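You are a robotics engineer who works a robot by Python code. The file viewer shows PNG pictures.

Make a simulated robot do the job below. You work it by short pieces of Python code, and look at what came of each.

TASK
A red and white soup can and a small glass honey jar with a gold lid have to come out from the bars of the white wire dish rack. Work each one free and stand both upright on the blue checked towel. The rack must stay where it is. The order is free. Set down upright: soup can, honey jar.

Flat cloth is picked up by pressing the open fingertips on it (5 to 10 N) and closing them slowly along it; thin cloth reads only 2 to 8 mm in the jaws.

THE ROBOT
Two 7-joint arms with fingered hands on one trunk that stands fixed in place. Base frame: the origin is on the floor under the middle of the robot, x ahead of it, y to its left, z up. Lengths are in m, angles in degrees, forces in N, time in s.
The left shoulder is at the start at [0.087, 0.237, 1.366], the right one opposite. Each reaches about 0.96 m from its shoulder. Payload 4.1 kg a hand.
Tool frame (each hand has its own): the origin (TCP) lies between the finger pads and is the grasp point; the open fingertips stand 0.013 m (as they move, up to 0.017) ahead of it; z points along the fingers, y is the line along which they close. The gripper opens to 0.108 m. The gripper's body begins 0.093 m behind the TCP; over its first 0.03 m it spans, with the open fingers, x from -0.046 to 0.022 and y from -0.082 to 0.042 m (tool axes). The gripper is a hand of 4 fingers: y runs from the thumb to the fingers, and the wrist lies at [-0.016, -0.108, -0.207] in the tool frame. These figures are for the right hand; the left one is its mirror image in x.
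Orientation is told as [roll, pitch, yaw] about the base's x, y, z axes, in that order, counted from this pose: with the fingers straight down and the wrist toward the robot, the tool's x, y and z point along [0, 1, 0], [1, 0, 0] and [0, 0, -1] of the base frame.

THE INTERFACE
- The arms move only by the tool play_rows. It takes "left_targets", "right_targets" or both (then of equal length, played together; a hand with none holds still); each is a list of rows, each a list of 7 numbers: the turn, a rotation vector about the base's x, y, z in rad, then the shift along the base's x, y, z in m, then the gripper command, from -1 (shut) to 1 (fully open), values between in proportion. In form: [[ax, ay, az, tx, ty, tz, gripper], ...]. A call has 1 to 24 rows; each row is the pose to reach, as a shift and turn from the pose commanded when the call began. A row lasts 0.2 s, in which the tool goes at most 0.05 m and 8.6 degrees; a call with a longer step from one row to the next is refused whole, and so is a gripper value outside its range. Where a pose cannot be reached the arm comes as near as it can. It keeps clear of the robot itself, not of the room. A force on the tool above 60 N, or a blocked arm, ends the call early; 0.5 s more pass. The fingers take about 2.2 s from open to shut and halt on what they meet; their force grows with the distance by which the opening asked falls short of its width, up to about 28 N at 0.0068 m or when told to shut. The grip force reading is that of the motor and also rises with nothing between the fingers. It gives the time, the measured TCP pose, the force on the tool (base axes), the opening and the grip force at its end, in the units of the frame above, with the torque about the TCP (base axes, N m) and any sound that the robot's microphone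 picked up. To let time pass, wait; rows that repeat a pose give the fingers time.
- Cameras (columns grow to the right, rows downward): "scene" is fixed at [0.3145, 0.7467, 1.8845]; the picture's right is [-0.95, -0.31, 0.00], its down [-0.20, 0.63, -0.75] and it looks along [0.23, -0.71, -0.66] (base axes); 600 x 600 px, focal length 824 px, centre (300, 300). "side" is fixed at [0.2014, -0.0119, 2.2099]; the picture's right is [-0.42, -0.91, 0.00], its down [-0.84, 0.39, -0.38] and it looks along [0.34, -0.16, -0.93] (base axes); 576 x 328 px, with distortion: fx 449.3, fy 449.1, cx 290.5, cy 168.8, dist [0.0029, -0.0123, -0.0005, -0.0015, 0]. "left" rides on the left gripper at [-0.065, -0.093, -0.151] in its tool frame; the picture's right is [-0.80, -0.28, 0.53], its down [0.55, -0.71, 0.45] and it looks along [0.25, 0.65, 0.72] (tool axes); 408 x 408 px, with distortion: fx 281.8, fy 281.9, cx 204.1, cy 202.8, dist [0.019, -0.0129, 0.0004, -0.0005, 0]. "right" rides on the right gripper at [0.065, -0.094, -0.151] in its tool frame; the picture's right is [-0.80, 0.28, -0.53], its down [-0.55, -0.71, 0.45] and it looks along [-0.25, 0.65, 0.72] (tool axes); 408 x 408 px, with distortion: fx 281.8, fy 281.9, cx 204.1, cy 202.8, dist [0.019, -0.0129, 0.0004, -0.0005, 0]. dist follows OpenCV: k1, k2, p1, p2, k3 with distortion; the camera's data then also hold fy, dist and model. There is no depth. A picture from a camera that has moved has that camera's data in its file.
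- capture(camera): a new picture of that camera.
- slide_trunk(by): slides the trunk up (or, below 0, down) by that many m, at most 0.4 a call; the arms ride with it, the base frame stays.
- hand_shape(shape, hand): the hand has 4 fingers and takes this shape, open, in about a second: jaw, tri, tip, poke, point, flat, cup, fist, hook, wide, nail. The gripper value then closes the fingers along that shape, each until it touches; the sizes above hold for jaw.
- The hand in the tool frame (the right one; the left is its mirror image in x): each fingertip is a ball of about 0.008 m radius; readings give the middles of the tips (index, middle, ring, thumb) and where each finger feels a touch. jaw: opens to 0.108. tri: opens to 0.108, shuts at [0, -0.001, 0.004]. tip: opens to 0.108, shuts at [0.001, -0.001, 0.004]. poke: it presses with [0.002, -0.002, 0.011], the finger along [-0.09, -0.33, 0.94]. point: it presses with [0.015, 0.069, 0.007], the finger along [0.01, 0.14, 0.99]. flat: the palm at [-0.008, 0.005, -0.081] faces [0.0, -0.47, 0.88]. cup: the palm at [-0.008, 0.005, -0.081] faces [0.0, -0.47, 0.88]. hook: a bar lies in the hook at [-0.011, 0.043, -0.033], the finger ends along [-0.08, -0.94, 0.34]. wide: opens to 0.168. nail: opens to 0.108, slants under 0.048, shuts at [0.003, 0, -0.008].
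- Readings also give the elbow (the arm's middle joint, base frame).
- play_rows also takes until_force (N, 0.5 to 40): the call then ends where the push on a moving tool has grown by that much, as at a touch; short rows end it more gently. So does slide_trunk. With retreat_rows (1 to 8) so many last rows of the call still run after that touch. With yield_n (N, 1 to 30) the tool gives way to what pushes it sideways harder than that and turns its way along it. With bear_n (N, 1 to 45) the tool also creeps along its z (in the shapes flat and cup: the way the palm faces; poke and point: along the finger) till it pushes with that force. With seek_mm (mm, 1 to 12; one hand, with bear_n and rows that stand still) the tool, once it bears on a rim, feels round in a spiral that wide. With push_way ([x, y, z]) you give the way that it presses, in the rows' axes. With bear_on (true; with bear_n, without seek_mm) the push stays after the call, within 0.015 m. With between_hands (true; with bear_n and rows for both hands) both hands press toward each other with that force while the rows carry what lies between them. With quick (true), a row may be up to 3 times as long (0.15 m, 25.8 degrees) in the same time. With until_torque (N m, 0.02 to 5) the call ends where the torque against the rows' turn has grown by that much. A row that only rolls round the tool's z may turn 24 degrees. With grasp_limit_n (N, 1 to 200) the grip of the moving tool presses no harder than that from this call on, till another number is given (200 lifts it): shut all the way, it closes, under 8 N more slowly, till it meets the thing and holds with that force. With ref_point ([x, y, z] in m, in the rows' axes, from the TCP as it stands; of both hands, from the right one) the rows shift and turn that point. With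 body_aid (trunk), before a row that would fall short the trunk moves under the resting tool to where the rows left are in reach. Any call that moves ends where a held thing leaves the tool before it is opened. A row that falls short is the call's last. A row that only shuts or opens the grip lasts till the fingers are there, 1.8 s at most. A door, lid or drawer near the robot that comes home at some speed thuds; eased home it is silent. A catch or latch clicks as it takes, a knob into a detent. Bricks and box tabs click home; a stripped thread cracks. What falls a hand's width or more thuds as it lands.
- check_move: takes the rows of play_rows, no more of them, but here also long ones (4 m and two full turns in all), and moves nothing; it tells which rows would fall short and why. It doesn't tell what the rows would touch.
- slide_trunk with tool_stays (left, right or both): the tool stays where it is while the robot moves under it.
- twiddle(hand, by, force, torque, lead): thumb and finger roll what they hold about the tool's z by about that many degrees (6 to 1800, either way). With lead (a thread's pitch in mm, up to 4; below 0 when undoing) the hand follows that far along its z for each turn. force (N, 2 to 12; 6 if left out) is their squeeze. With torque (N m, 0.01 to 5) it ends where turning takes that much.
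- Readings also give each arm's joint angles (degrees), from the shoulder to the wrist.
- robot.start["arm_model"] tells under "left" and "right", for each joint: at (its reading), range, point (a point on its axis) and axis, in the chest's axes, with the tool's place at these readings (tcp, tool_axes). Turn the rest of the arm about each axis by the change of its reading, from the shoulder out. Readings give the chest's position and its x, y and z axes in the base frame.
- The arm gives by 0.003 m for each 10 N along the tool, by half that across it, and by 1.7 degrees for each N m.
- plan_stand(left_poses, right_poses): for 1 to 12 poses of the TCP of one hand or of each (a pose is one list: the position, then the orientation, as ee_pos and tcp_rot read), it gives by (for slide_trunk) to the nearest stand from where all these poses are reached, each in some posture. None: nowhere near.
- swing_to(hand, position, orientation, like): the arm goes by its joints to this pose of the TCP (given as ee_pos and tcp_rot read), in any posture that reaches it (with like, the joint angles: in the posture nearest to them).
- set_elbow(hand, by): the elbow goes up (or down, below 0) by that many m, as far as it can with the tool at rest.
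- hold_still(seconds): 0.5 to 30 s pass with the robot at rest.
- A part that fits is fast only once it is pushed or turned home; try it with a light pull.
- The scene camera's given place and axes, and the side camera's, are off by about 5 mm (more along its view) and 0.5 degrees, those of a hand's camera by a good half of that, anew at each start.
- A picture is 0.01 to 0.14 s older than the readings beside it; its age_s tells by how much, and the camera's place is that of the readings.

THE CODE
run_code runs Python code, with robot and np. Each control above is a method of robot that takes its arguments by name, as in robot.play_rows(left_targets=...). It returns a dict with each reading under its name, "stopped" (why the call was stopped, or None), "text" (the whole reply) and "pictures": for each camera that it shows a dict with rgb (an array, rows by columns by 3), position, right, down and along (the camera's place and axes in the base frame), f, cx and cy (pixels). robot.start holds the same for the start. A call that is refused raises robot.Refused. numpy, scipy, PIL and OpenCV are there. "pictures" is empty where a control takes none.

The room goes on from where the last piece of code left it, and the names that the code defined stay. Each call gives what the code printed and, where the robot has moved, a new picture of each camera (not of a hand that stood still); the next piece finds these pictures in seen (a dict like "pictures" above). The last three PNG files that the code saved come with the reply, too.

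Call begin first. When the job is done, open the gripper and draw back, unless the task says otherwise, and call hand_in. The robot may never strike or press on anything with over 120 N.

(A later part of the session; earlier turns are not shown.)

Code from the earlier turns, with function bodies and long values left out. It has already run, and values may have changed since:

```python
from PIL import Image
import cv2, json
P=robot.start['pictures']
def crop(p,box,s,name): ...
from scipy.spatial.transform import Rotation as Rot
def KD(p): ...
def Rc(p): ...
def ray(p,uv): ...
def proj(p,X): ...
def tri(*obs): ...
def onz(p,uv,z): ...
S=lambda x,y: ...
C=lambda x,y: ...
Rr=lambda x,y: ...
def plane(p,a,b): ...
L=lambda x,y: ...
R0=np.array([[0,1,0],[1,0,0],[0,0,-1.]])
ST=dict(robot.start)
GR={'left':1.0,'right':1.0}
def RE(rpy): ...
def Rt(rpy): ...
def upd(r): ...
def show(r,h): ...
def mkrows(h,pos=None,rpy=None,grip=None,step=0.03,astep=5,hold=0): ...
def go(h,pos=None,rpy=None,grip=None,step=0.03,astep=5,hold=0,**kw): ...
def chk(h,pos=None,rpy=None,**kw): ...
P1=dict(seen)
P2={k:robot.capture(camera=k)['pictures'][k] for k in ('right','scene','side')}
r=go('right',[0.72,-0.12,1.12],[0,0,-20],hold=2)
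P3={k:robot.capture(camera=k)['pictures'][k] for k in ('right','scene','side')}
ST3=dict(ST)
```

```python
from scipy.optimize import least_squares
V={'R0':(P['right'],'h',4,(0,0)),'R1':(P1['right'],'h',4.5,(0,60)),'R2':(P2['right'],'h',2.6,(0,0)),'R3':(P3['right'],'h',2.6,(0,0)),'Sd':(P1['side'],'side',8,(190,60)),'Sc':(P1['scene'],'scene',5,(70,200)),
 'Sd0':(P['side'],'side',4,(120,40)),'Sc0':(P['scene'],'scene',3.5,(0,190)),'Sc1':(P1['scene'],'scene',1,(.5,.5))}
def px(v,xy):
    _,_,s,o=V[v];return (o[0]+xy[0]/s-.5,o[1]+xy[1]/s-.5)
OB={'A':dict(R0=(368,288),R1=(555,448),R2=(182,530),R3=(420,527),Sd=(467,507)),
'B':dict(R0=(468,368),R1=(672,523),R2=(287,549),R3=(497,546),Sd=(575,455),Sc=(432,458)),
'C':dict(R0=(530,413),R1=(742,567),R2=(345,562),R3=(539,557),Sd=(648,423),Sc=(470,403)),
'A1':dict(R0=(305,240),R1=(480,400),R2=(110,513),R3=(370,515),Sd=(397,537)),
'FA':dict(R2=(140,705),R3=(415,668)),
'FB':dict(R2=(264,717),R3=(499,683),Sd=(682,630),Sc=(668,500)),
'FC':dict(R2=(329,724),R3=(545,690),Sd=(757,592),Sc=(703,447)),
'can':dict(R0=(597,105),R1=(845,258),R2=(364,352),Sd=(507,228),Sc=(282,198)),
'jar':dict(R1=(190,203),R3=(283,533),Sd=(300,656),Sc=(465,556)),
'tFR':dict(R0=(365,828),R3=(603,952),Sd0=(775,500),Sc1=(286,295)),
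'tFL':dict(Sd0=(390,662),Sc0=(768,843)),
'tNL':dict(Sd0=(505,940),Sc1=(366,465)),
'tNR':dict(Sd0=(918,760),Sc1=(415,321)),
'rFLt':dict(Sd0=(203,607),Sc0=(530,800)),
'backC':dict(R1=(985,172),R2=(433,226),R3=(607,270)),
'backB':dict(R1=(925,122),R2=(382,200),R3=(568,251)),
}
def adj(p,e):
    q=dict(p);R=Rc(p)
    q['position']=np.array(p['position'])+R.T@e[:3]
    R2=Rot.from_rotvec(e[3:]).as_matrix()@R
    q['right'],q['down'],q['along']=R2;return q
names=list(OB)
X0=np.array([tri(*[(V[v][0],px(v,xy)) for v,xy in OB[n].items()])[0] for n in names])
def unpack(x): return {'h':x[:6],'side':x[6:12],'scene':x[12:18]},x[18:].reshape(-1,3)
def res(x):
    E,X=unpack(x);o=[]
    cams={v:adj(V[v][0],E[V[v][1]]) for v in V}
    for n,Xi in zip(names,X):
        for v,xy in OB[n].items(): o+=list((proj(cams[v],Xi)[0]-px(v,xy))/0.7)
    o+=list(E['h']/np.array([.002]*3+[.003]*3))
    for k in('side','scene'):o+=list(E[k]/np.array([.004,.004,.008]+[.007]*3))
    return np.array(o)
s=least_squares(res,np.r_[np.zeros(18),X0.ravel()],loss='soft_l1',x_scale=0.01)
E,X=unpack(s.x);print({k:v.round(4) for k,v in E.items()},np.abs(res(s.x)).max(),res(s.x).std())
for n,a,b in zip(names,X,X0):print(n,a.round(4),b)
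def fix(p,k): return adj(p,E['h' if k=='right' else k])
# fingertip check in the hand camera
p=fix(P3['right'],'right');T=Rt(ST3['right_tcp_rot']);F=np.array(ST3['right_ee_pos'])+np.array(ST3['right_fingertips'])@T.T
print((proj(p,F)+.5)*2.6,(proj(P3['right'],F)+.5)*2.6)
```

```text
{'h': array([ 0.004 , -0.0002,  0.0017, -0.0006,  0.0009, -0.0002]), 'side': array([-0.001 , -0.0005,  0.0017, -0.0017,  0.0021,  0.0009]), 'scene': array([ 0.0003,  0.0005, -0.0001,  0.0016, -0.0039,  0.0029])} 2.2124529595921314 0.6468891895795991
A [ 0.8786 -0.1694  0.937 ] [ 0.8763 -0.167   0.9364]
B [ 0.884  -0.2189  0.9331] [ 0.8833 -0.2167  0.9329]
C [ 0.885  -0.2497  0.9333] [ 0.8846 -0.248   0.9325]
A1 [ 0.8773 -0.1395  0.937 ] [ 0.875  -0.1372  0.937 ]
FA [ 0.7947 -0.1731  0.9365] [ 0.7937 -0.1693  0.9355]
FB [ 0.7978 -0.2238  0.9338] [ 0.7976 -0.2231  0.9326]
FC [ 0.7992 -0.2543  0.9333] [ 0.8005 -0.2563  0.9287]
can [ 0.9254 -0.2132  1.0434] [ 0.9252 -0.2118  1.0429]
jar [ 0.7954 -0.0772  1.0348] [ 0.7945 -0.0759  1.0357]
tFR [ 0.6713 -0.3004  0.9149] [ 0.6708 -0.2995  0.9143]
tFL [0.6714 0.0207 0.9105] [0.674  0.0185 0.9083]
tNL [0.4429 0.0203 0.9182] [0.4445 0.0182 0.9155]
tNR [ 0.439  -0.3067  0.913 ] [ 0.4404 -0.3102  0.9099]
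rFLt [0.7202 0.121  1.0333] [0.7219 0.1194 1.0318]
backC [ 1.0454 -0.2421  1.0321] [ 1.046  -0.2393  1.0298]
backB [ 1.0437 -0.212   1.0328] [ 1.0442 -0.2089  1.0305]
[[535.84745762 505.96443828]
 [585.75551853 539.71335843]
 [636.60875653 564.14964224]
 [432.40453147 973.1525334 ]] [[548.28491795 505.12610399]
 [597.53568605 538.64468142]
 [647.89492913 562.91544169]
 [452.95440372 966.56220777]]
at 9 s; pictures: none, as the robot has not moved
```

```python
CV={v:adj(V[v][0],E[V[v][1]]) for v in V}
def circ(c,ax,r,n=180):
    ax=np.array(ax,float);ax/=np.linalg.norm(ax);u=np.cross([0,1,0],ax);u/=np.linalg.norm(u);w=np.cross(ax,u)
    t=np.linspace(0,2*np.pi,n);return np.array(c)+r*(np.outer(np.cos(t),u)+np.outer(np.sin(t),w))
def dcurve(uv,C):
    a=C[:-1];b=C[1:];d=b-a;t=np.clip(((uv-a)*d).sum(1)/(d*d).sum(1),0,1);return np.linalg.norm(a+t[:,None]*d-uv,axis=1).min()
top={'R2':[(279,325),(300,288),(345,277),(400,295),(440,340),(451,380),(430,417),(385,428),(330,408),(290,365)],
'R1':[(745,205),(770,173),(810,165),(870,190),(925,245),(945,295),(925,340),(885,350),(820,325),(765,270)],
'Sc':[(168,205),(200,155),(290,125),(365,150),(396,195),(360,245),(270,272),(195,252)],
'R3':[(528,360),(545,330),(575,325),(620,353),(647,395),(545,400)]}
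bot={'R2':[(228,487),(245,518),(275,535),(310,540),(340,526)],'R1':[(630,450),(655,490),(700,517),(745,522)],'R3':[(447,490),(470,520),(505,535)],'R0':[(435,320),(470,358),(520,379),(555,372)],'Sc':[(422,455),(385,490),(320,508)]}
def rs(x):
    c=x[:3];ax=np.array([x[3],x[4],1]);ax=ax/np.linalg.norm(ax);o=[]
    for D,cc in((top,c),(bot,c-ax*x[6])):
        for v,pts in D.items():
            Cc=proj(CV[v],circ(cc,ax,x[5]))
            o+=[dcurve(np.array(px(v,q)),Cc) for q in pts]
    return np.array(o)
s=least_squares(rs,[.925,-.213,1.043,0,0,.034,.102],x_scale=[.01,.01,.01,.1,.1,.01,.01]);print(s.x.round(4),rs(s.x).mean(),rs(s.x).max())
can=s.x
top_={'R3':[(203,520),(225,478),(275,463),(330,480),(363,535),(345,585),(295,605),(230,580)],'R1':[(52,175),(85,120),(150,106),(250,140),(325,220),(305,280),(235,301),(110,262)],'Sc':[(372,565),(410,512),(480,495),(557,545),(520,598),(440,615)]}
def rs2(x):
    o=[]
    for v,pts in top_.items():
        Cc=proj(CV[v],circ(x[:3],[0,0,1],x[3]));o+=[dcurve(np.array(px(v,q)),Cc) for q in pts]
    return np.array(o)
s=least_squares(rs2,[.795,-.077,1.035,.027],x_scale=.01);print(s.x.round(4),rs2(s.x).mean());jar=s.x
def overlay(p,curves,box,s,name):
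    im=np.array(Image.fromarray(p['rgb']).crop(box).resize((int((box[2]-box[0])*s),int((box[3]-box[1])*s)),Image.BICUBIC))
    for c in curves:
        q=((proj(p,c)+.5-np.array(box[:2]))*s)
        if len(q)>1: cv2.polylines(im,[q.round().astype(np.int32)],False,(0,255,0),1)
        else: cv2.circle(im,tuple(int(a) for a in q[0]),5,(0,255,255),1)
    Image.fromarray(im).save(name)
ax=np.array([can[3],can[4],1]);ax/=np.linalg.norm(ax)
cur=[circ(can[:3],ax,can[5]),circ(can[:3]-ax*can[6],ax,can[5]),circ(jar[:3],[0,0,1],jar[3]),circ(jar[:3]-[0,0,.014],[0,0,1],jar[3]),circ(jar[:3]-[0,0,.033],[0,0,1],.034),circ(jar[:3]-[0,0,.09],[0,0,1],.034)]
overlay(CV['Sc'],cur,(70,200,270,400),5,'a.png');overlay(CV['R1'],cur,(0,60,250,280),4.5,'b.png');overlay(CV['R3'],cur,(30,100,270,300),4.5,'c.png')
```

```text
[ 0.9253 -0.2138  1.0451 -0.0324  0.0169  0.0377  0.1103] 0.7111261527908151 2.0452188101017077
[ 0.7963 -0.0783  1.0353  0.0285] 0.42802762939224004
at 9 s; pictures: a.png, b.png, c.png
```

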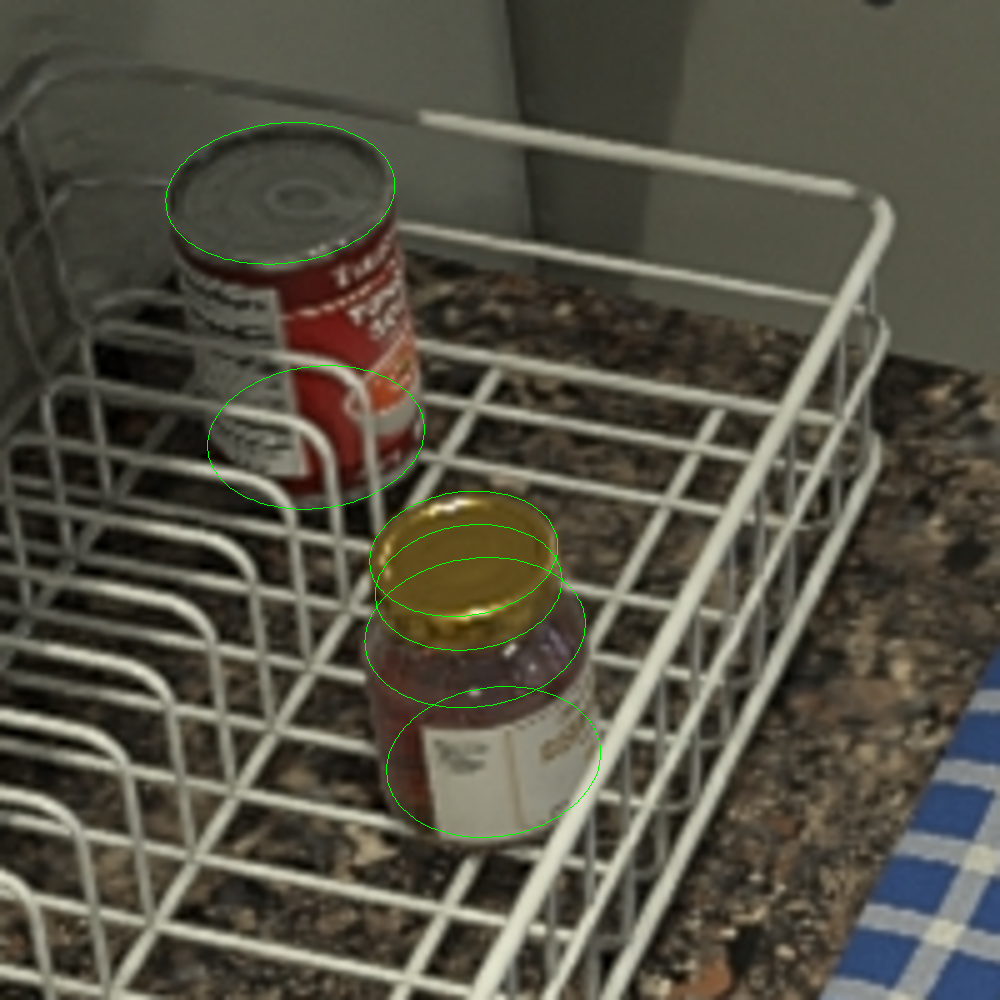

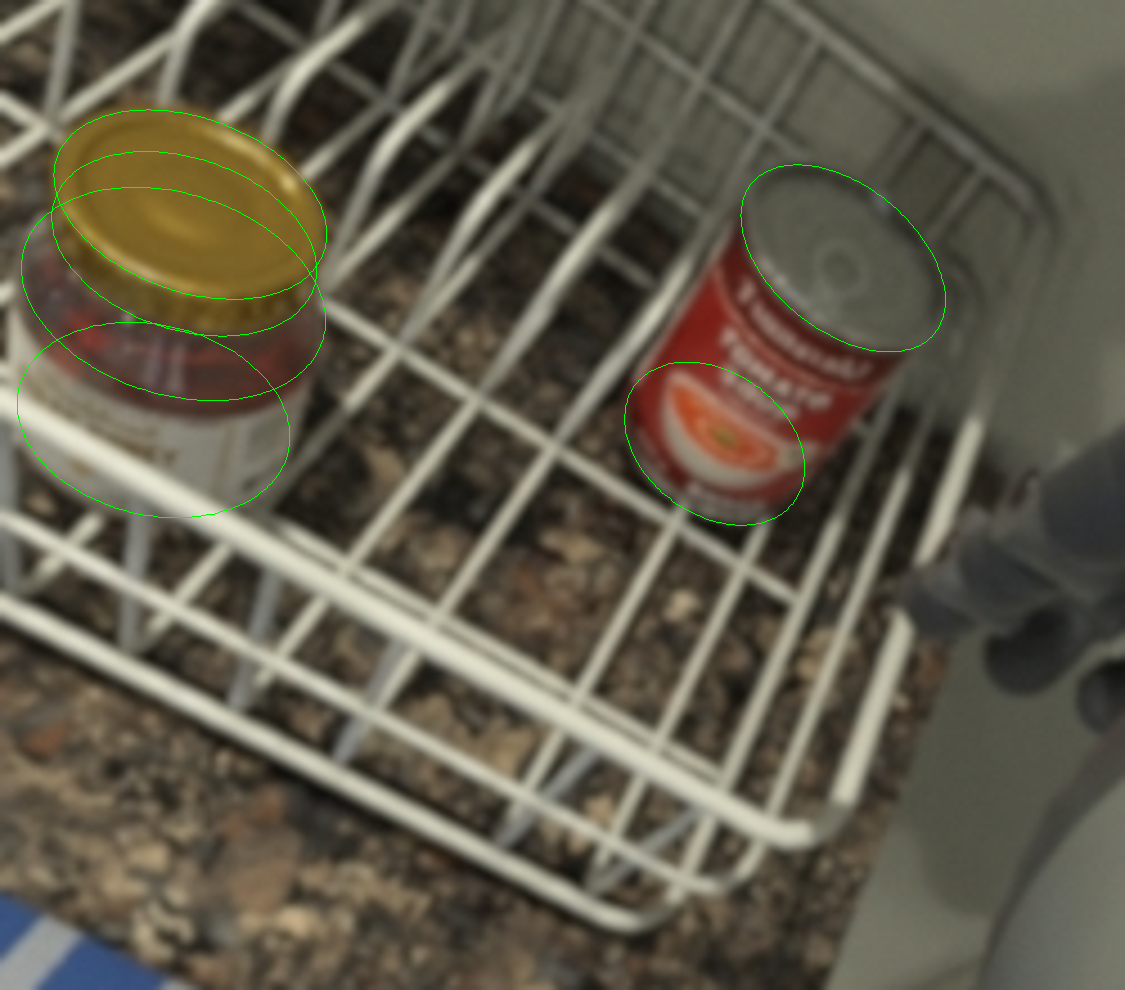

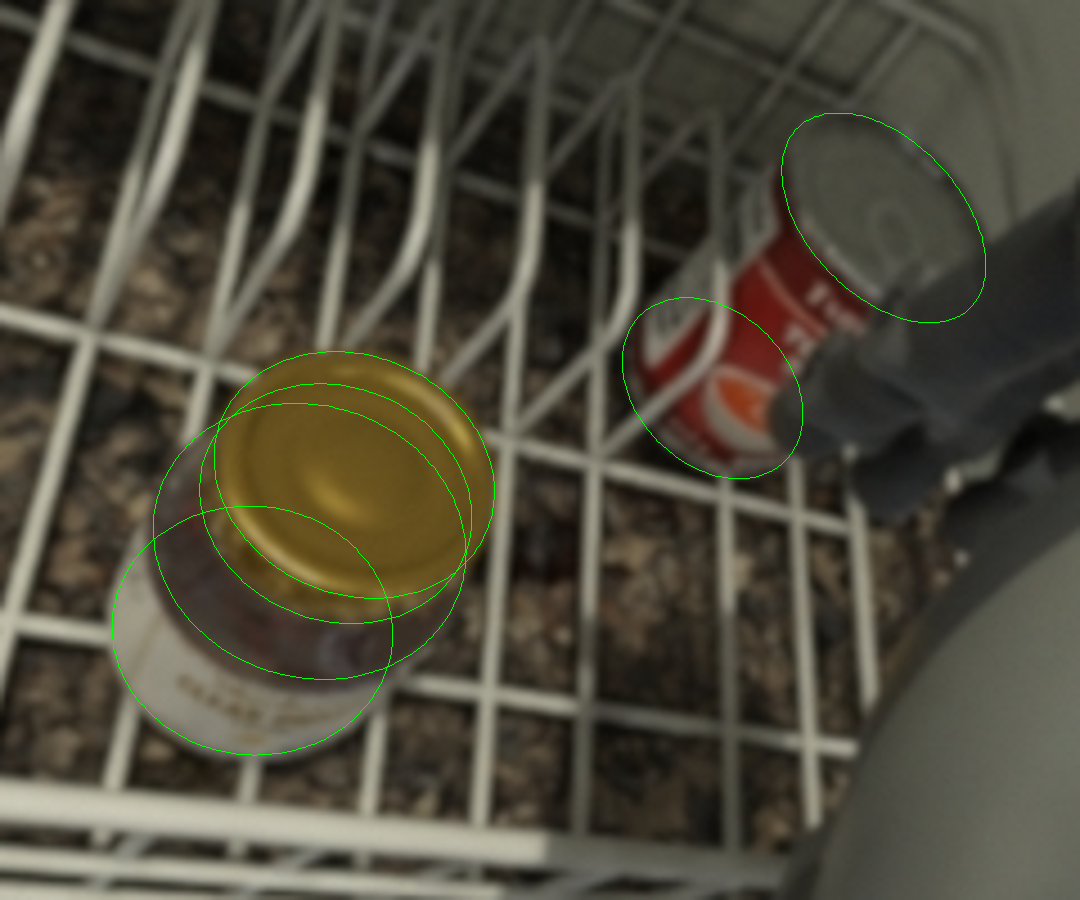

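```python
sd=fix(P['side'],'side');sc=fix(P['scene'],'scene')
n1,d1=plane(sd,(0-.5,422/3-.5),(1120/3-.5,8/3-.5))
n2,d2=plane(sc,(0,765/3.5-.5),(780/3.5-.5,0))
for y in (-0.4,0,0.3): print('shelf low edge',np.linalg.solve(np.array([n1,n2,[0,1,0]]),[d1,d2,y]))
print('bracket foot',tri((CV['R1'],(356,74)),(CV['R2'],(870/2.6,88/2.6)),(CV['R3'],(990/2.6,162/2.6))))
r=go('right',[0.60,-0.10,1.17],[37,0,19],hold=1)
r=go('right',grip=0.38,hold=2)
print(r['right_fingertips'])
p=fix(robot.capture(camera='scene')['pictures']['scene'],'scene')
def toolpts(q,h='right'): return np.array(ST[h+'_ee_pos'])+np.atleast_2d(q)@Rt(ST[h+'_tcp_rot']).T
cur=[toolpts([[-.005,-.037,.03],[-.005,-.037,-z],[-.005,.037,-z],[-.005,.037,.03]]) for z in (.02,.04,.06)]+[toolpts([q]) for q in ST['right_fingertips']]+[toolpts([[-0.016,-0.108,-0.207]])]
c=proj(p,toolpts([0,-.04,-.11]))[0].astype(int)
overlay(p,cur,(c[0]-150,c[1]-150,c[0]+150,c[1]+150),3.6,'a.png')
```

```text
shelf low edge [ 0.8177807  -0.4         1.37932303]
shelf low edge [0.81224125 0.         1.38682434]
shelf low edge [0.80808665 0.3        1.39245033]
bracket foot (array([ 1.0428, -0.379 ,  1.2041]), [0.0004, 0.0001, 0.0005])
t 11.7 stop None pos [0.6, -0.0996, 1.1691] rot [36.8, -0.1, 18.8] F [0.4, -0.2, 0.6] T [0.0, 0.03, -0.01] w 0.1075 gf 0.1
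t 13.5 stop None pos [0.6003, -0.0999, 1.169] rot [36.6, 0.1, 18.8] F [-0.1, -0.3, 0.2] T [0.01, 0.05, 0.04] w 0.0736 gf 0.0
[[0.0089, 0.0451, 0.0042], [-0.0099, 0.0449, 0.0037], [-0.0271, 0.0463, 0.0007], [-0.0053, -0.0447, 0.0035]]
at 14 s; pictures: scene, right, side, a.png
```

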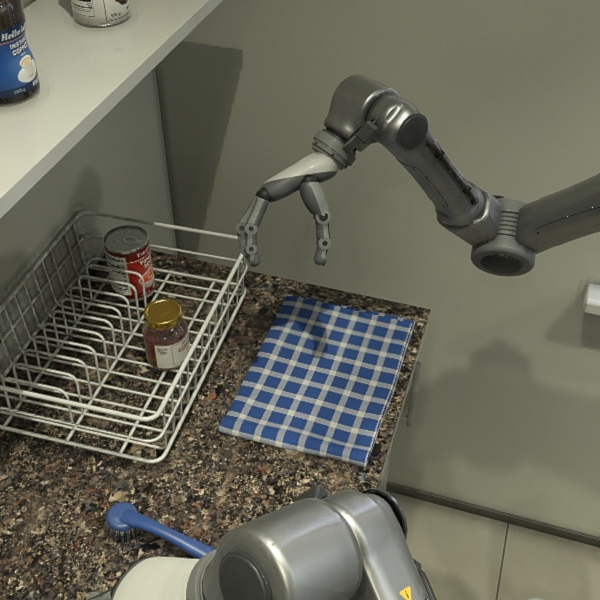

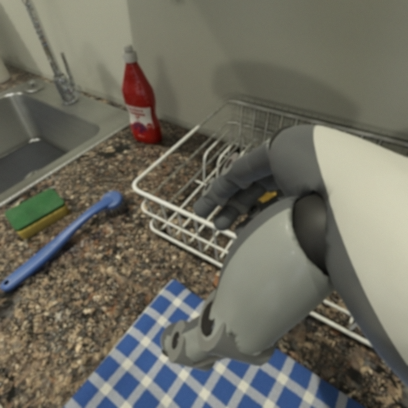

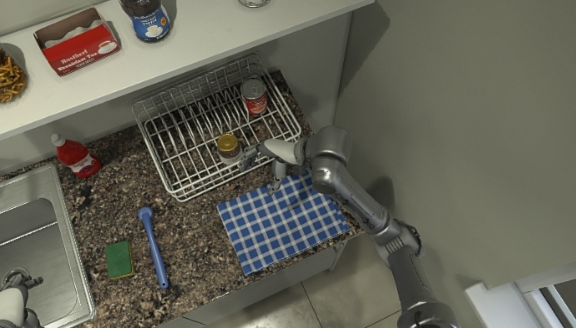

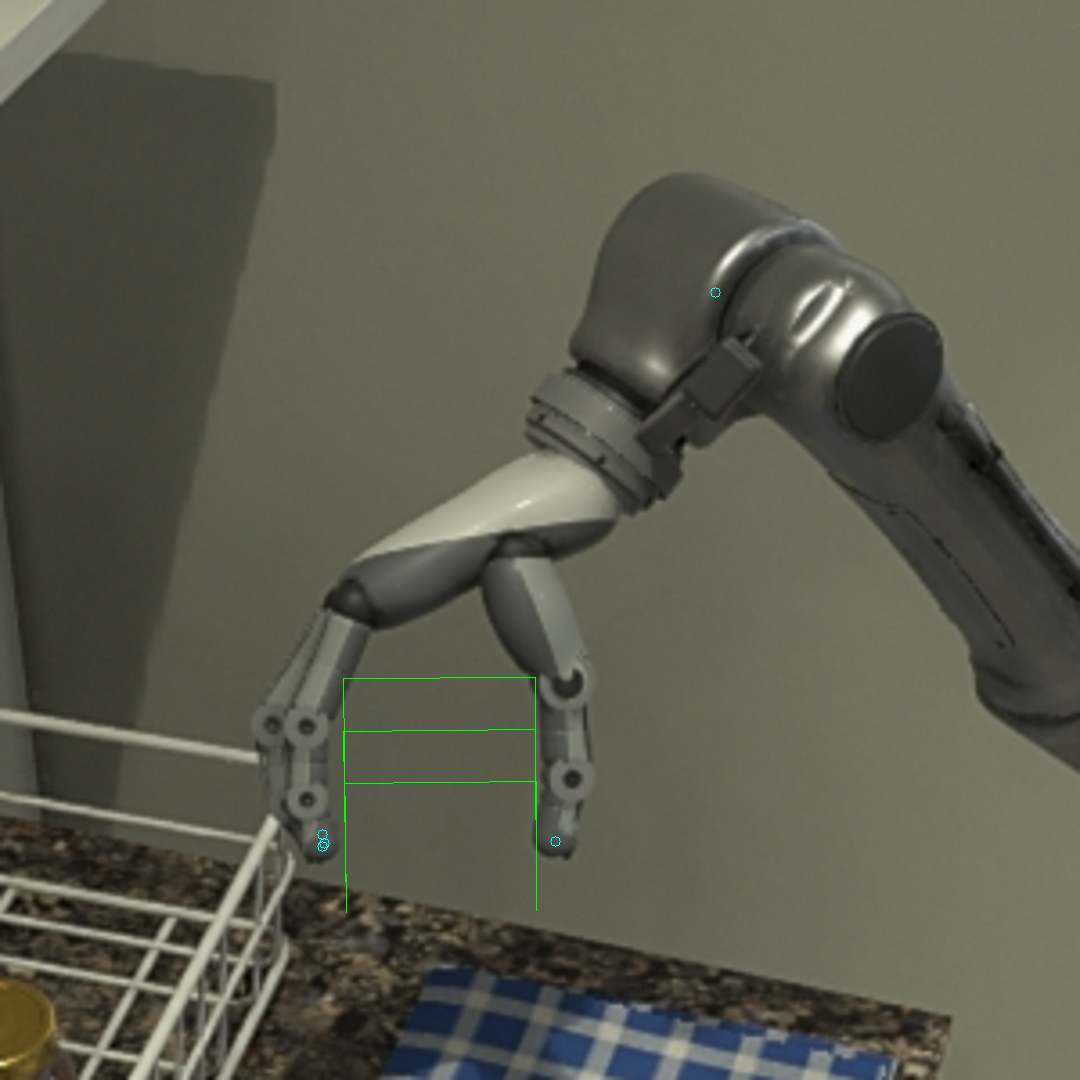

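```python
r=go('right',[0.68,-0.08,1.13],[0,0,30],grip=1.0,hold=2)
JT=np.array([0.796,-0.078,0])+0.007*Rt([0,0,30])[:,0]
chk('right',[JT[0],JT[1],0.985],[0,0,30])
r=go('right',[JT[0],JT[1],1.075],[0,0,30],step=0.02,hold=2)
def snap(k): return fix(robot.capture(camera=k)['pictures'][k],k)
def tips(dz=0): return [toolpts([q])+[0,0,dz] for q in ST['right_fingertips']]
jc=[circ(jar[:3],[0,0,1],jar[3]),circ(jar[:3]-[0,0,.05],[0,0,1],.036)]
overlay(snap('right'),jc+tips()+tips(-.09),(0,100,308,408),3.3,'a.png')
overlay(snap('scene'),jc+tips()+tips(-.09),(70,200,270,400),5,'b.png')
```

```text
t 15.8 stop None pos [0.6794, -0.08, 1.1308] rot [0.4, 0.2, 30.0] F [-0.5, -0.4, 0.3] T [-0.03, 0.04, 0.02] w 0.1046 gf 0.1
every row is in reach
right fingertips at the last pose, as now bent (base frame): [[0.84, -0.033, 0.982], [0.851, -0.049, 0.982], [0.861, -0.064, 0.986], [0.744, -0.108, 0.983]]
t 17.8 stop None pos [0.7939, -0.0705, 1.0745] rot [0.0, 0.0, 30.0] F [-0.9, -0.1, 0.4] T [0.03, -0.01, -0.02] w 0.1046 gf 0.1
at 18 s; pictures: scene, right, side, a.png, b.png
```

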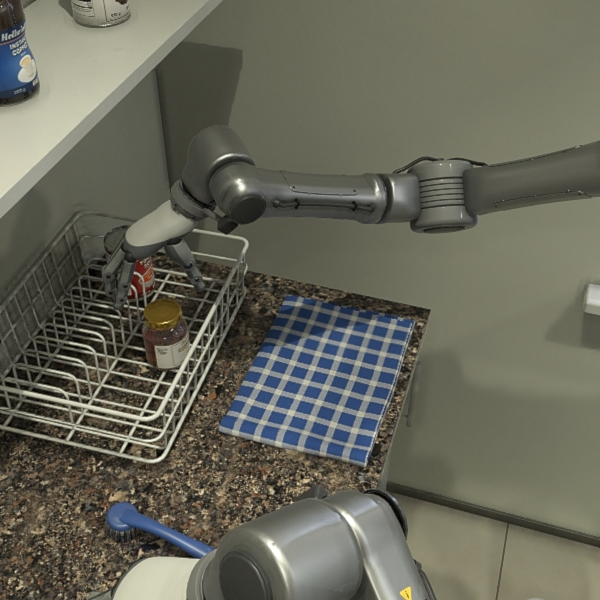

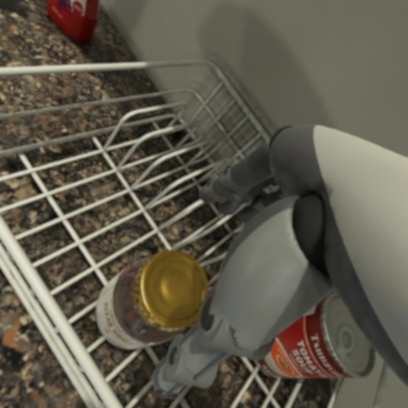

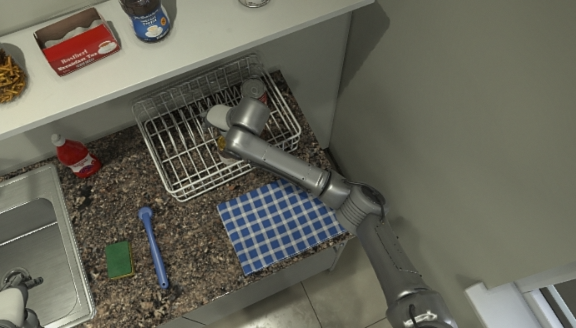

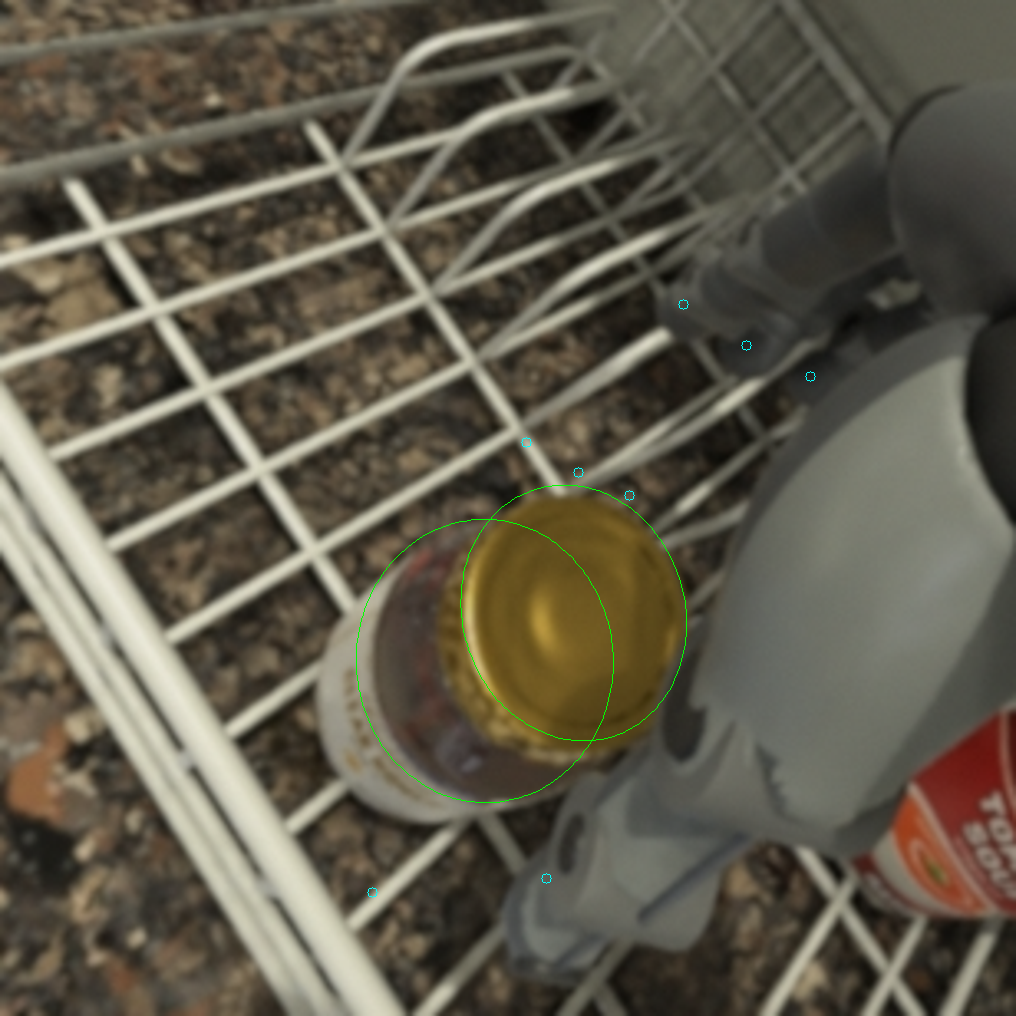

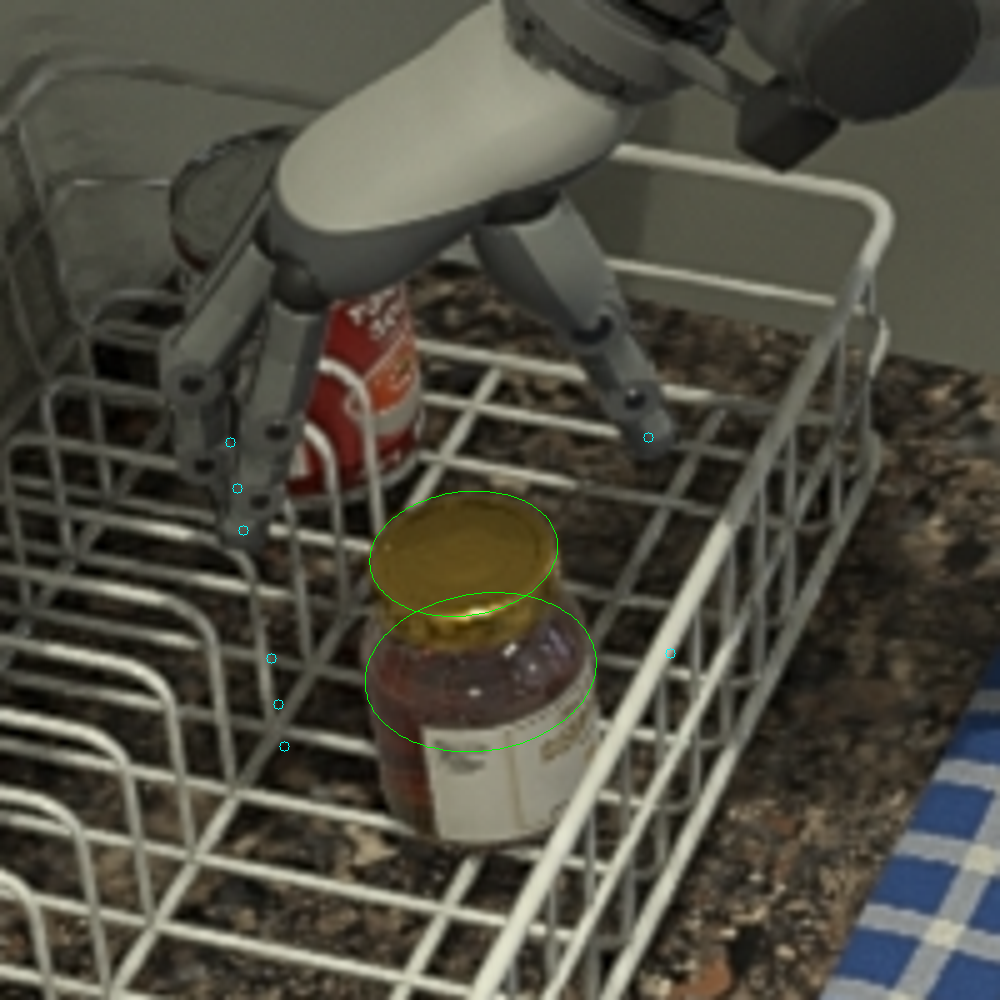

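```python
r=go('right',grip=0.72)
r=go('right',[JT[0],JT[1]-0.001,0.987],[0,0,30],step=0.008,until_force=3)
print(r['text'])
overlay(snap('right'),jc+tips(),(0,100,308,408),3.3,'a.png')
overlay(snap('scene'),jc+tips(),(70,200,270,400),5,'b.png')
```

```text
t 19.3 stop None pos [0.7941, -0.0704, 1.0744] rot [0.1, 0.0, 30.0] F [0.0, 0.5, 0.2] T [0.0, -0.01, -0.02] w 0.094 gf 0.0
t 23.4 stop None pos [0.7921, -0.0733, 0.9875] rot [0.1, 0.0, 30.0] F [0.1, -0.4, 0.0] T [-0.03, 0.0, 0.01] w 0.0941 gf 0.0
clock: 23.4
left_ee_pos: [0.5181, 0.452, 1.1707]
left_tcp_rot: [0.0, 0.0, -0.1]
left_wrist_force: [0.9, 0.5, 0.1]
left_ft_torque: [0.01, -0.02, -0.01]
left_grip_width: 0.1078
left_gripper_force: 0.0
left_shape: jaw
left_fingertips: [[-0.0096, 0.0607, 0.0039], [0.0099, 0.0618, 0.004], [0.0278, 0.0622, 0.0004], [0.0068, -0.0614, 0.0022]]
left_joint angles: [6.5, 66.8, 8.0, 132.5, 57.8, -87.0, 37.2]
left_elbow: [0.1317, 0.5919, 1.2134]
right_ee_pos: [0.7921, -0.0733, 0.9875]
right_tcp_rot: [0.1, 0.0, 30.0]
right_wrist_force: [0.1, -0.4, 0.0]
right_ft_torque: [-0.03, 0.0, 0.01]
right_grip_width: 0.0941
right_gripper_force: 0.0
right_shape: jaw
right_fingertips: [[0.0091, 0.0536, 0.0038], [-0.0101, 0.0544, 0.0044], [-0.0267, 0.0551, -0.0002], [-0.0056, -0.0536, 0.0032]]
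right_joint angles: [50.2, 18.1, -36.3, 71.4, 36.7, -64.8, 11.7]
right_elbow: [0.3974, -0.2907, 1.1476]
right joints allow a turn about the tool's z of: [100.0, -50.0]
trunk travel left (down, up): [-0.865, 0.075]
chest position: [0.0059, 0.0016, 1.3569]
chest axes: [[1.0, 0.0, -0.0038], [0.0, 1.0, -0.0016], [0.0038, 0.0016, 1.0]]
at 23 s; pictures: scene, right, side, a.png, b.png
```

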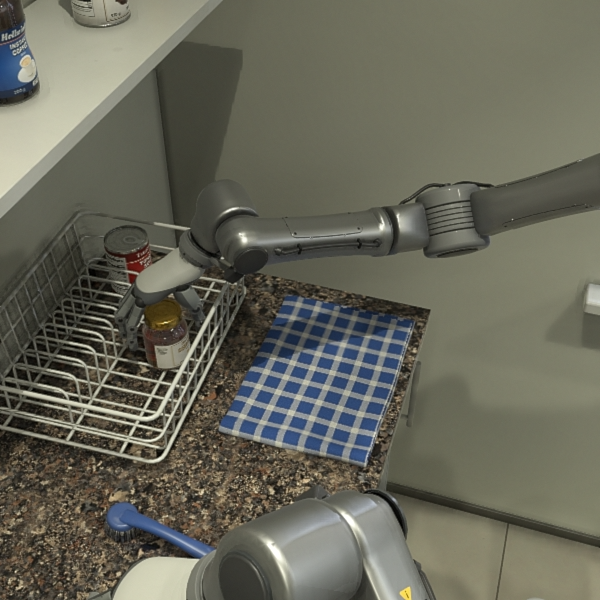

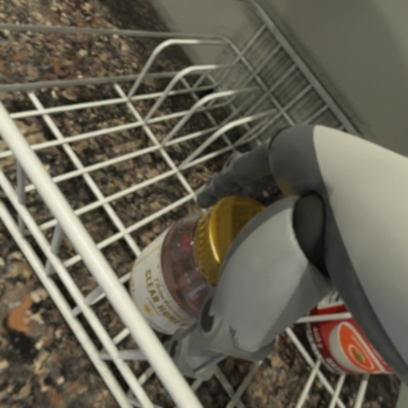

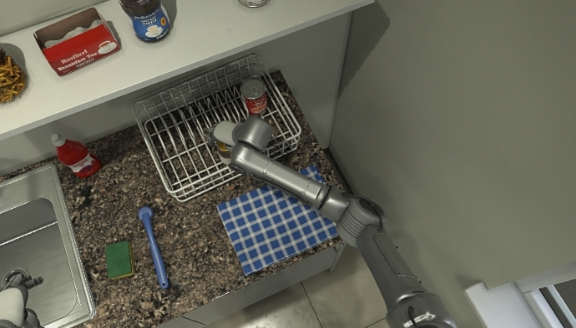

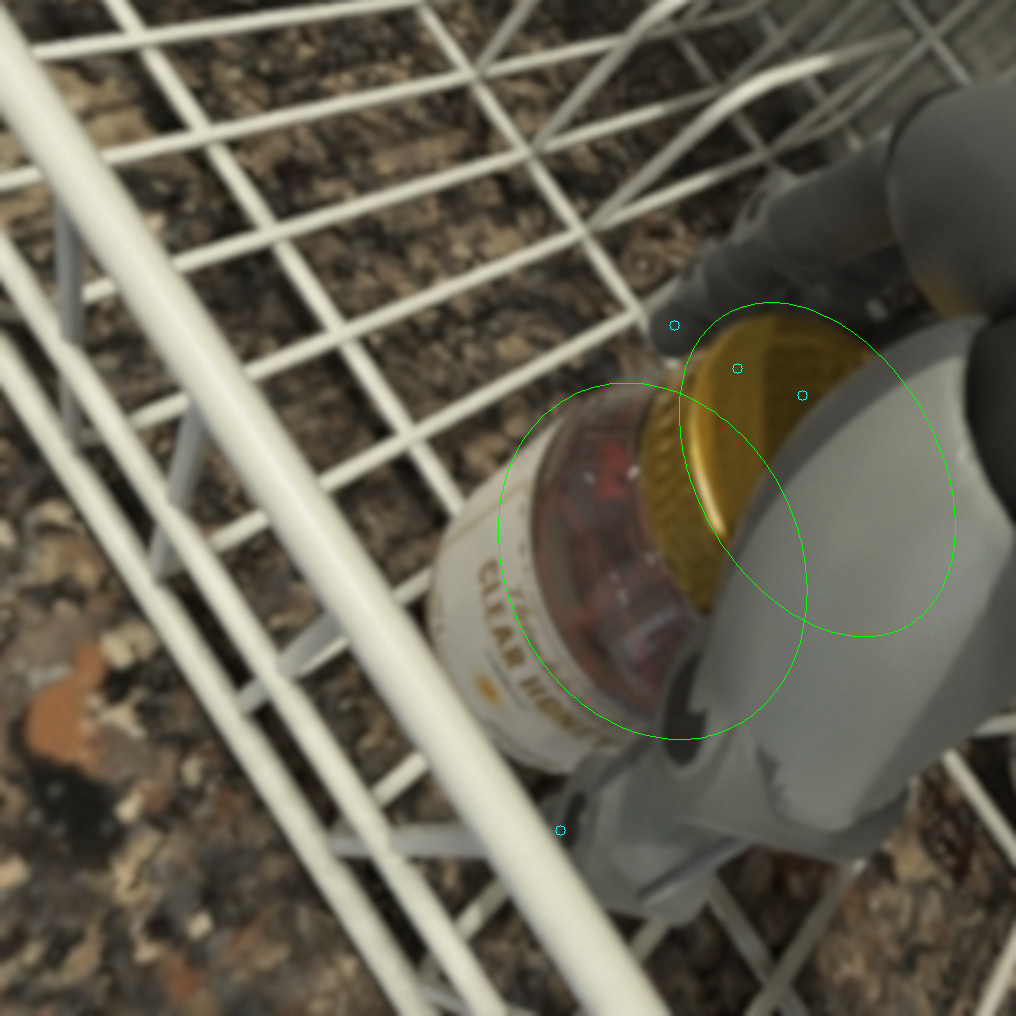

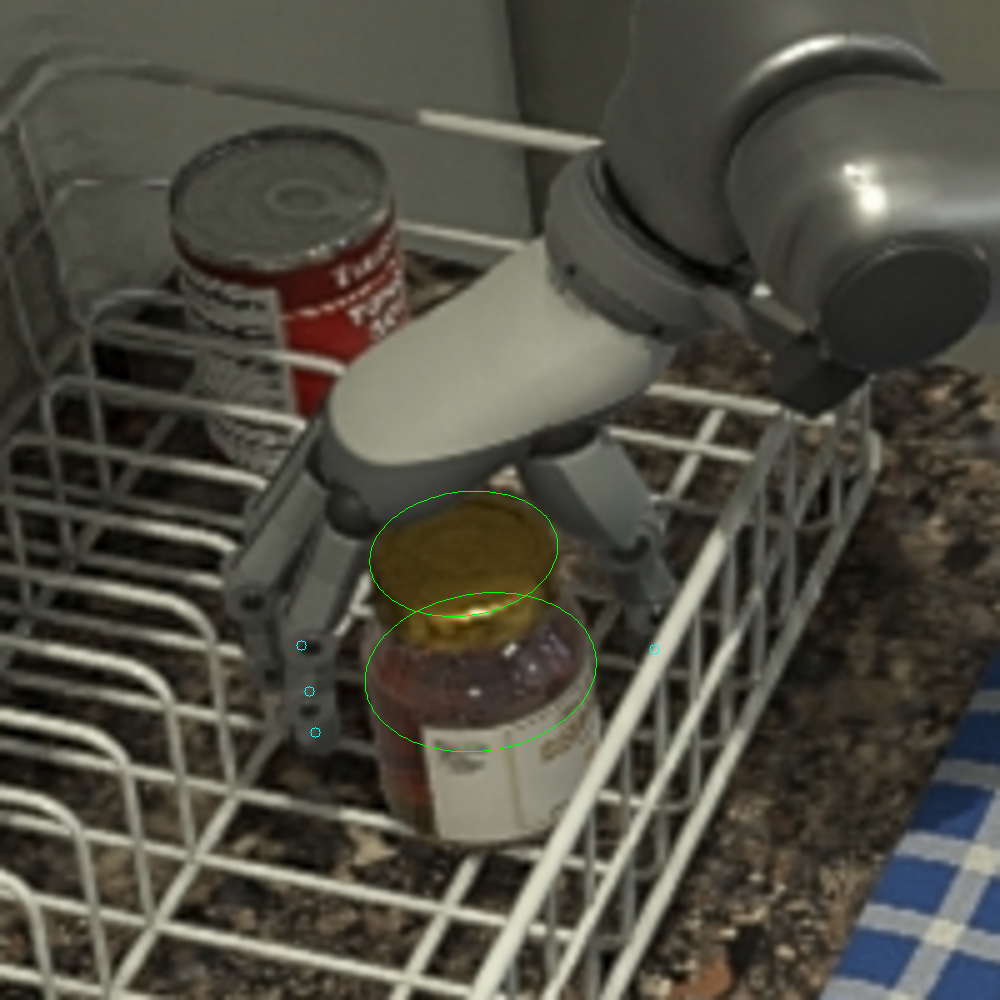

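```python
r=go('right',[JT[0],JT[1]-0.002,0.984],[0,0,30],step=0.008,until_force=3)
r=go('right',grip=-1,hold=2,grasp_limit_n=6)
def rtxt(r): print('\n'.join(l for l in r['text'].split('\n') if not l.startswith(('left','chest','trunk'))))
rtxt(r)
overlay(snap('right'),jc+tips(),(0,100,308,408),3.3,'a.png')
overlay(snap('scene'),jc+tips(),(70,200,270,400),5,'b.png')
```

```text
t 24.2 stop None pos [0.7918, -0.074, 0.9848] rot [0.1, 0.0, 30.0] F [0.6, 0.4, -0.4] T [-0.03, 0.03, 0.01] w 0.0941 gf 0.1
t 27.6 stop None pos [0.7917, -0.0738, 0.985] rot [0.1, 0.0, 30.0] F [0.5, 0.1, -0.1] T [-0.03, 0.01, -0.02] w 0.0631 gf 6.1
clock: 27.6
right_ee_pos: [0.7917, -0.0738, 0.985]
right_tcp_rot: [0.1, 0.0, 30.0]
right_wrist_force: [0.5, 0.1, -0.1]
right_mean force: [0.39, 0.3, 0.09]
right_ft_torque: [-0.03, 0.01, -0.02]
right_grip_width: 0.0631
right_gripper_force: 6.1
right_shape: jaw
right_fingertips: [[0.0088, 0.038, 0.0041], [-0.0102, 0.0418, 0.0037], [-0.0273, 0.0365, 0.0011], [-0.0037, -0.0392, 0.0022]]
right_touch: [[0.007, 0.0333, 0.0044], [-0.0092, 0.0359, 0.0037], [-0.0229, 0.0316, 0.001], [-0.0048, -0.0327, 0.0036]]
right_joint angles: [50.0, 18.0, -36.3, 71.1, 36.6, -64.4, 11.5]
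right_elbow: [0.3955, -0.2934, 1.1438]
right joints allow a turn about the tool's z of: [100.0, -50.0]
at 28 s; pictures: scene, right, side, a.png, b.png
```

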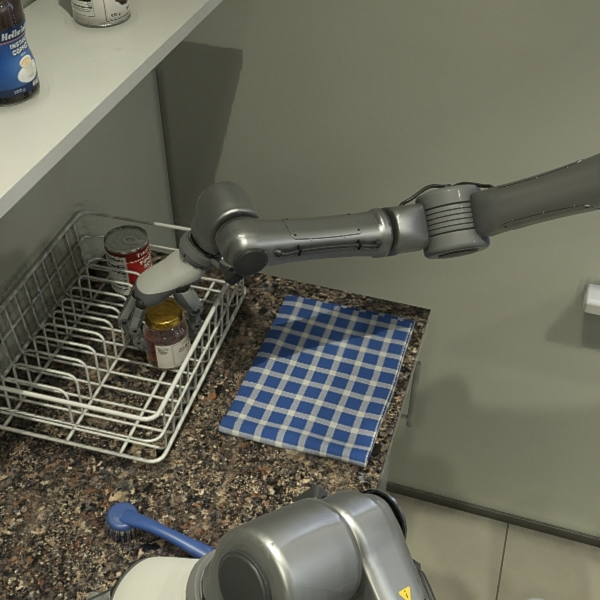

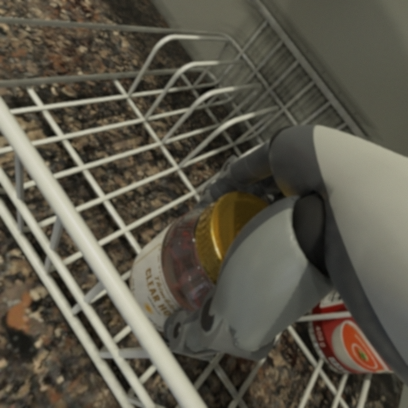

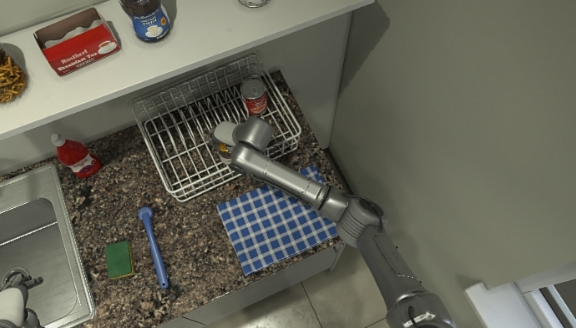

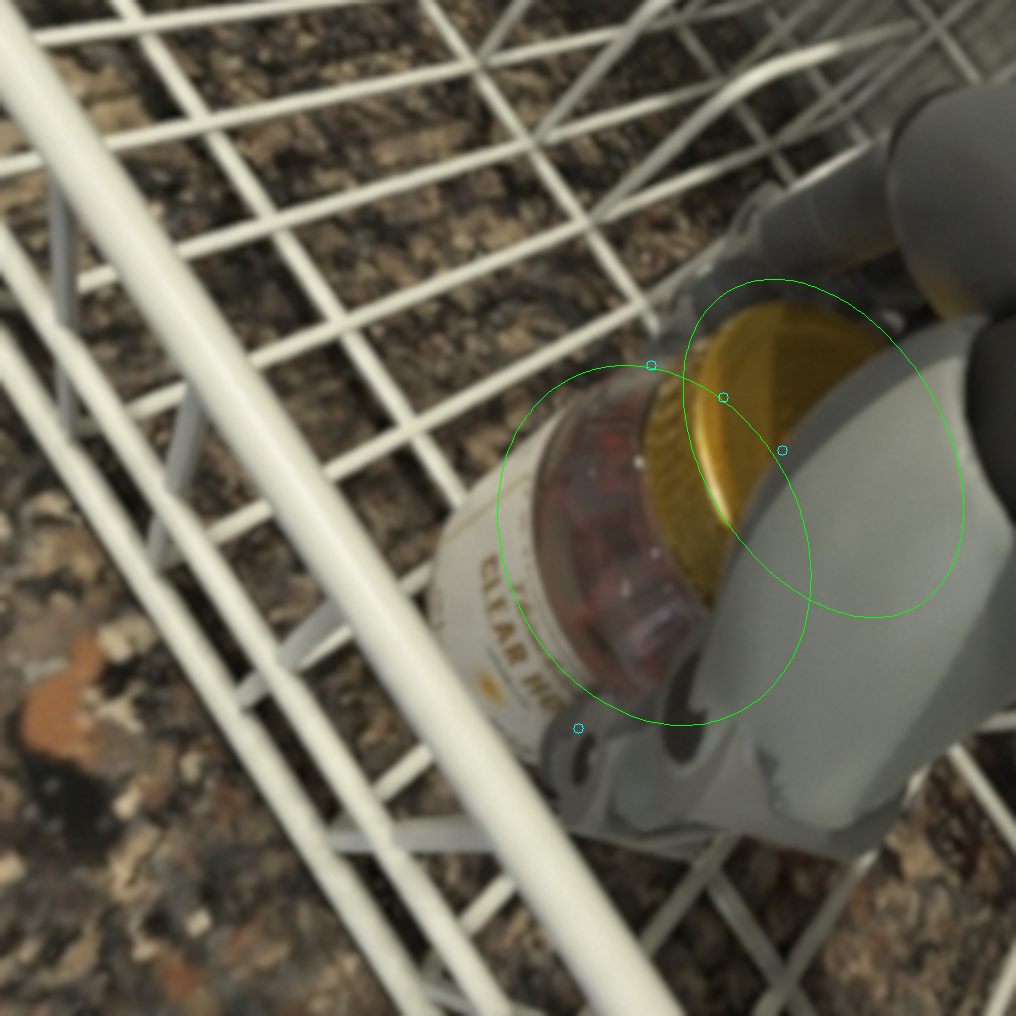

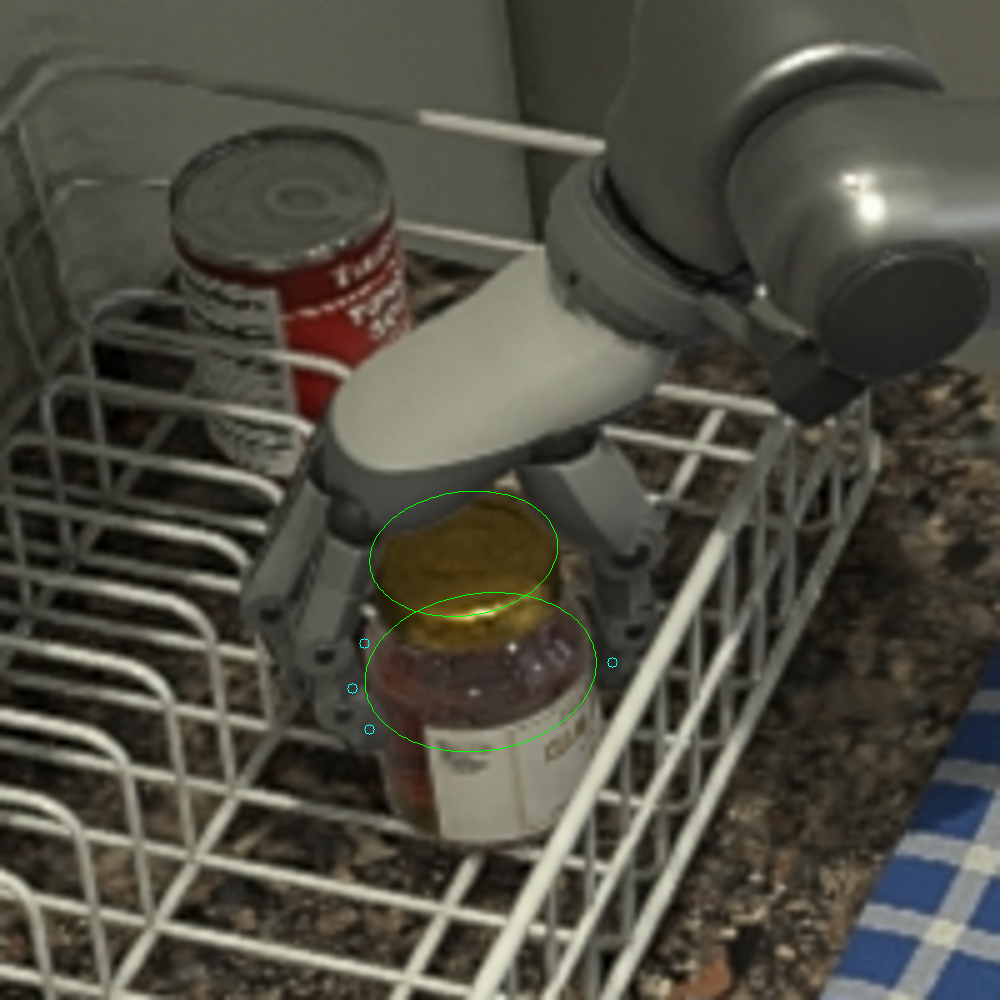

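```python
r=go('right',grip=-1,hold=4,grasp_limit_n=24)
print(r['right_touch'])
p=np.array(ST['right_ee_pos'])
r=go('right',p+[0,0,0.02],step=0.004,until_force=10)
r=upd(robot.hold_still(seconds=0.6));rtxt(r)
overlay(snap('right'),[],(0,100,308,408),3.3,'a.png')
overlay(snap('scene'),jc,(70,200,270,400),5,'b.png')
```

```text
t 29.1 stop None pos [0.7914, -0.0737, 0.985] rot [0.1, 0.1, 30.0] F [0.4, -0.8, 0.4] T [-0.03, 0.04, 0.01] w 0.0566 gf 23.7
[[0.0087, 0.0326, 0.0041], [-0.0095, 0.0362, 0.0044], [-0.0247, 0.0307, -0.0005], [-0.0045, -0.0319, 0.0027]]
t 30.6 stop None pos [0.7904, -0.0736, 1.0041] rot [0.1, 0.0, 30.0] F [1.0, -0.1, -5.8] T [0.05, 0.02, -0.02] w 0.0548 gf 23.3
clock: 31.2
right_ee_pos: [0.7907, -0.074, 1.0041]
right_tcp_rot: [-0.3, -0.1, 30.2]
right_wrist_force: [0.1, 0.0, -4.5]
right_mean force: [-0.04, -0.46, -5.61]
right_ft_torque: [0.01, 0.0, -0.02]
right_grip_width: 0.0534
right_gripper_force: 24.2
right_shape: jaw
right_fingertips: [[0.01, 0.034, 0.004], [-0.0102, 0.0411, 0.0039], [-0.0278, 0.037, 0.0001], [-0.0036, -0.0366, 0.0028]]
right_touch: [[0.0079, 0.0297, 0.0041], [-0.0091, 0.0351, 0.004], [-0.0251, 0.0326, -0.0002], [-0.0039, -0.0318, 0.0032]]
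right_joint angles: [50.8, 18.8, -35.7, 73.5, 36.7, -66.8, 12.3]
right_elbow: [0.4037, -0.2952, 1.1533]
at 31 s; pictures: scene, right, side, a.png, b.png
```

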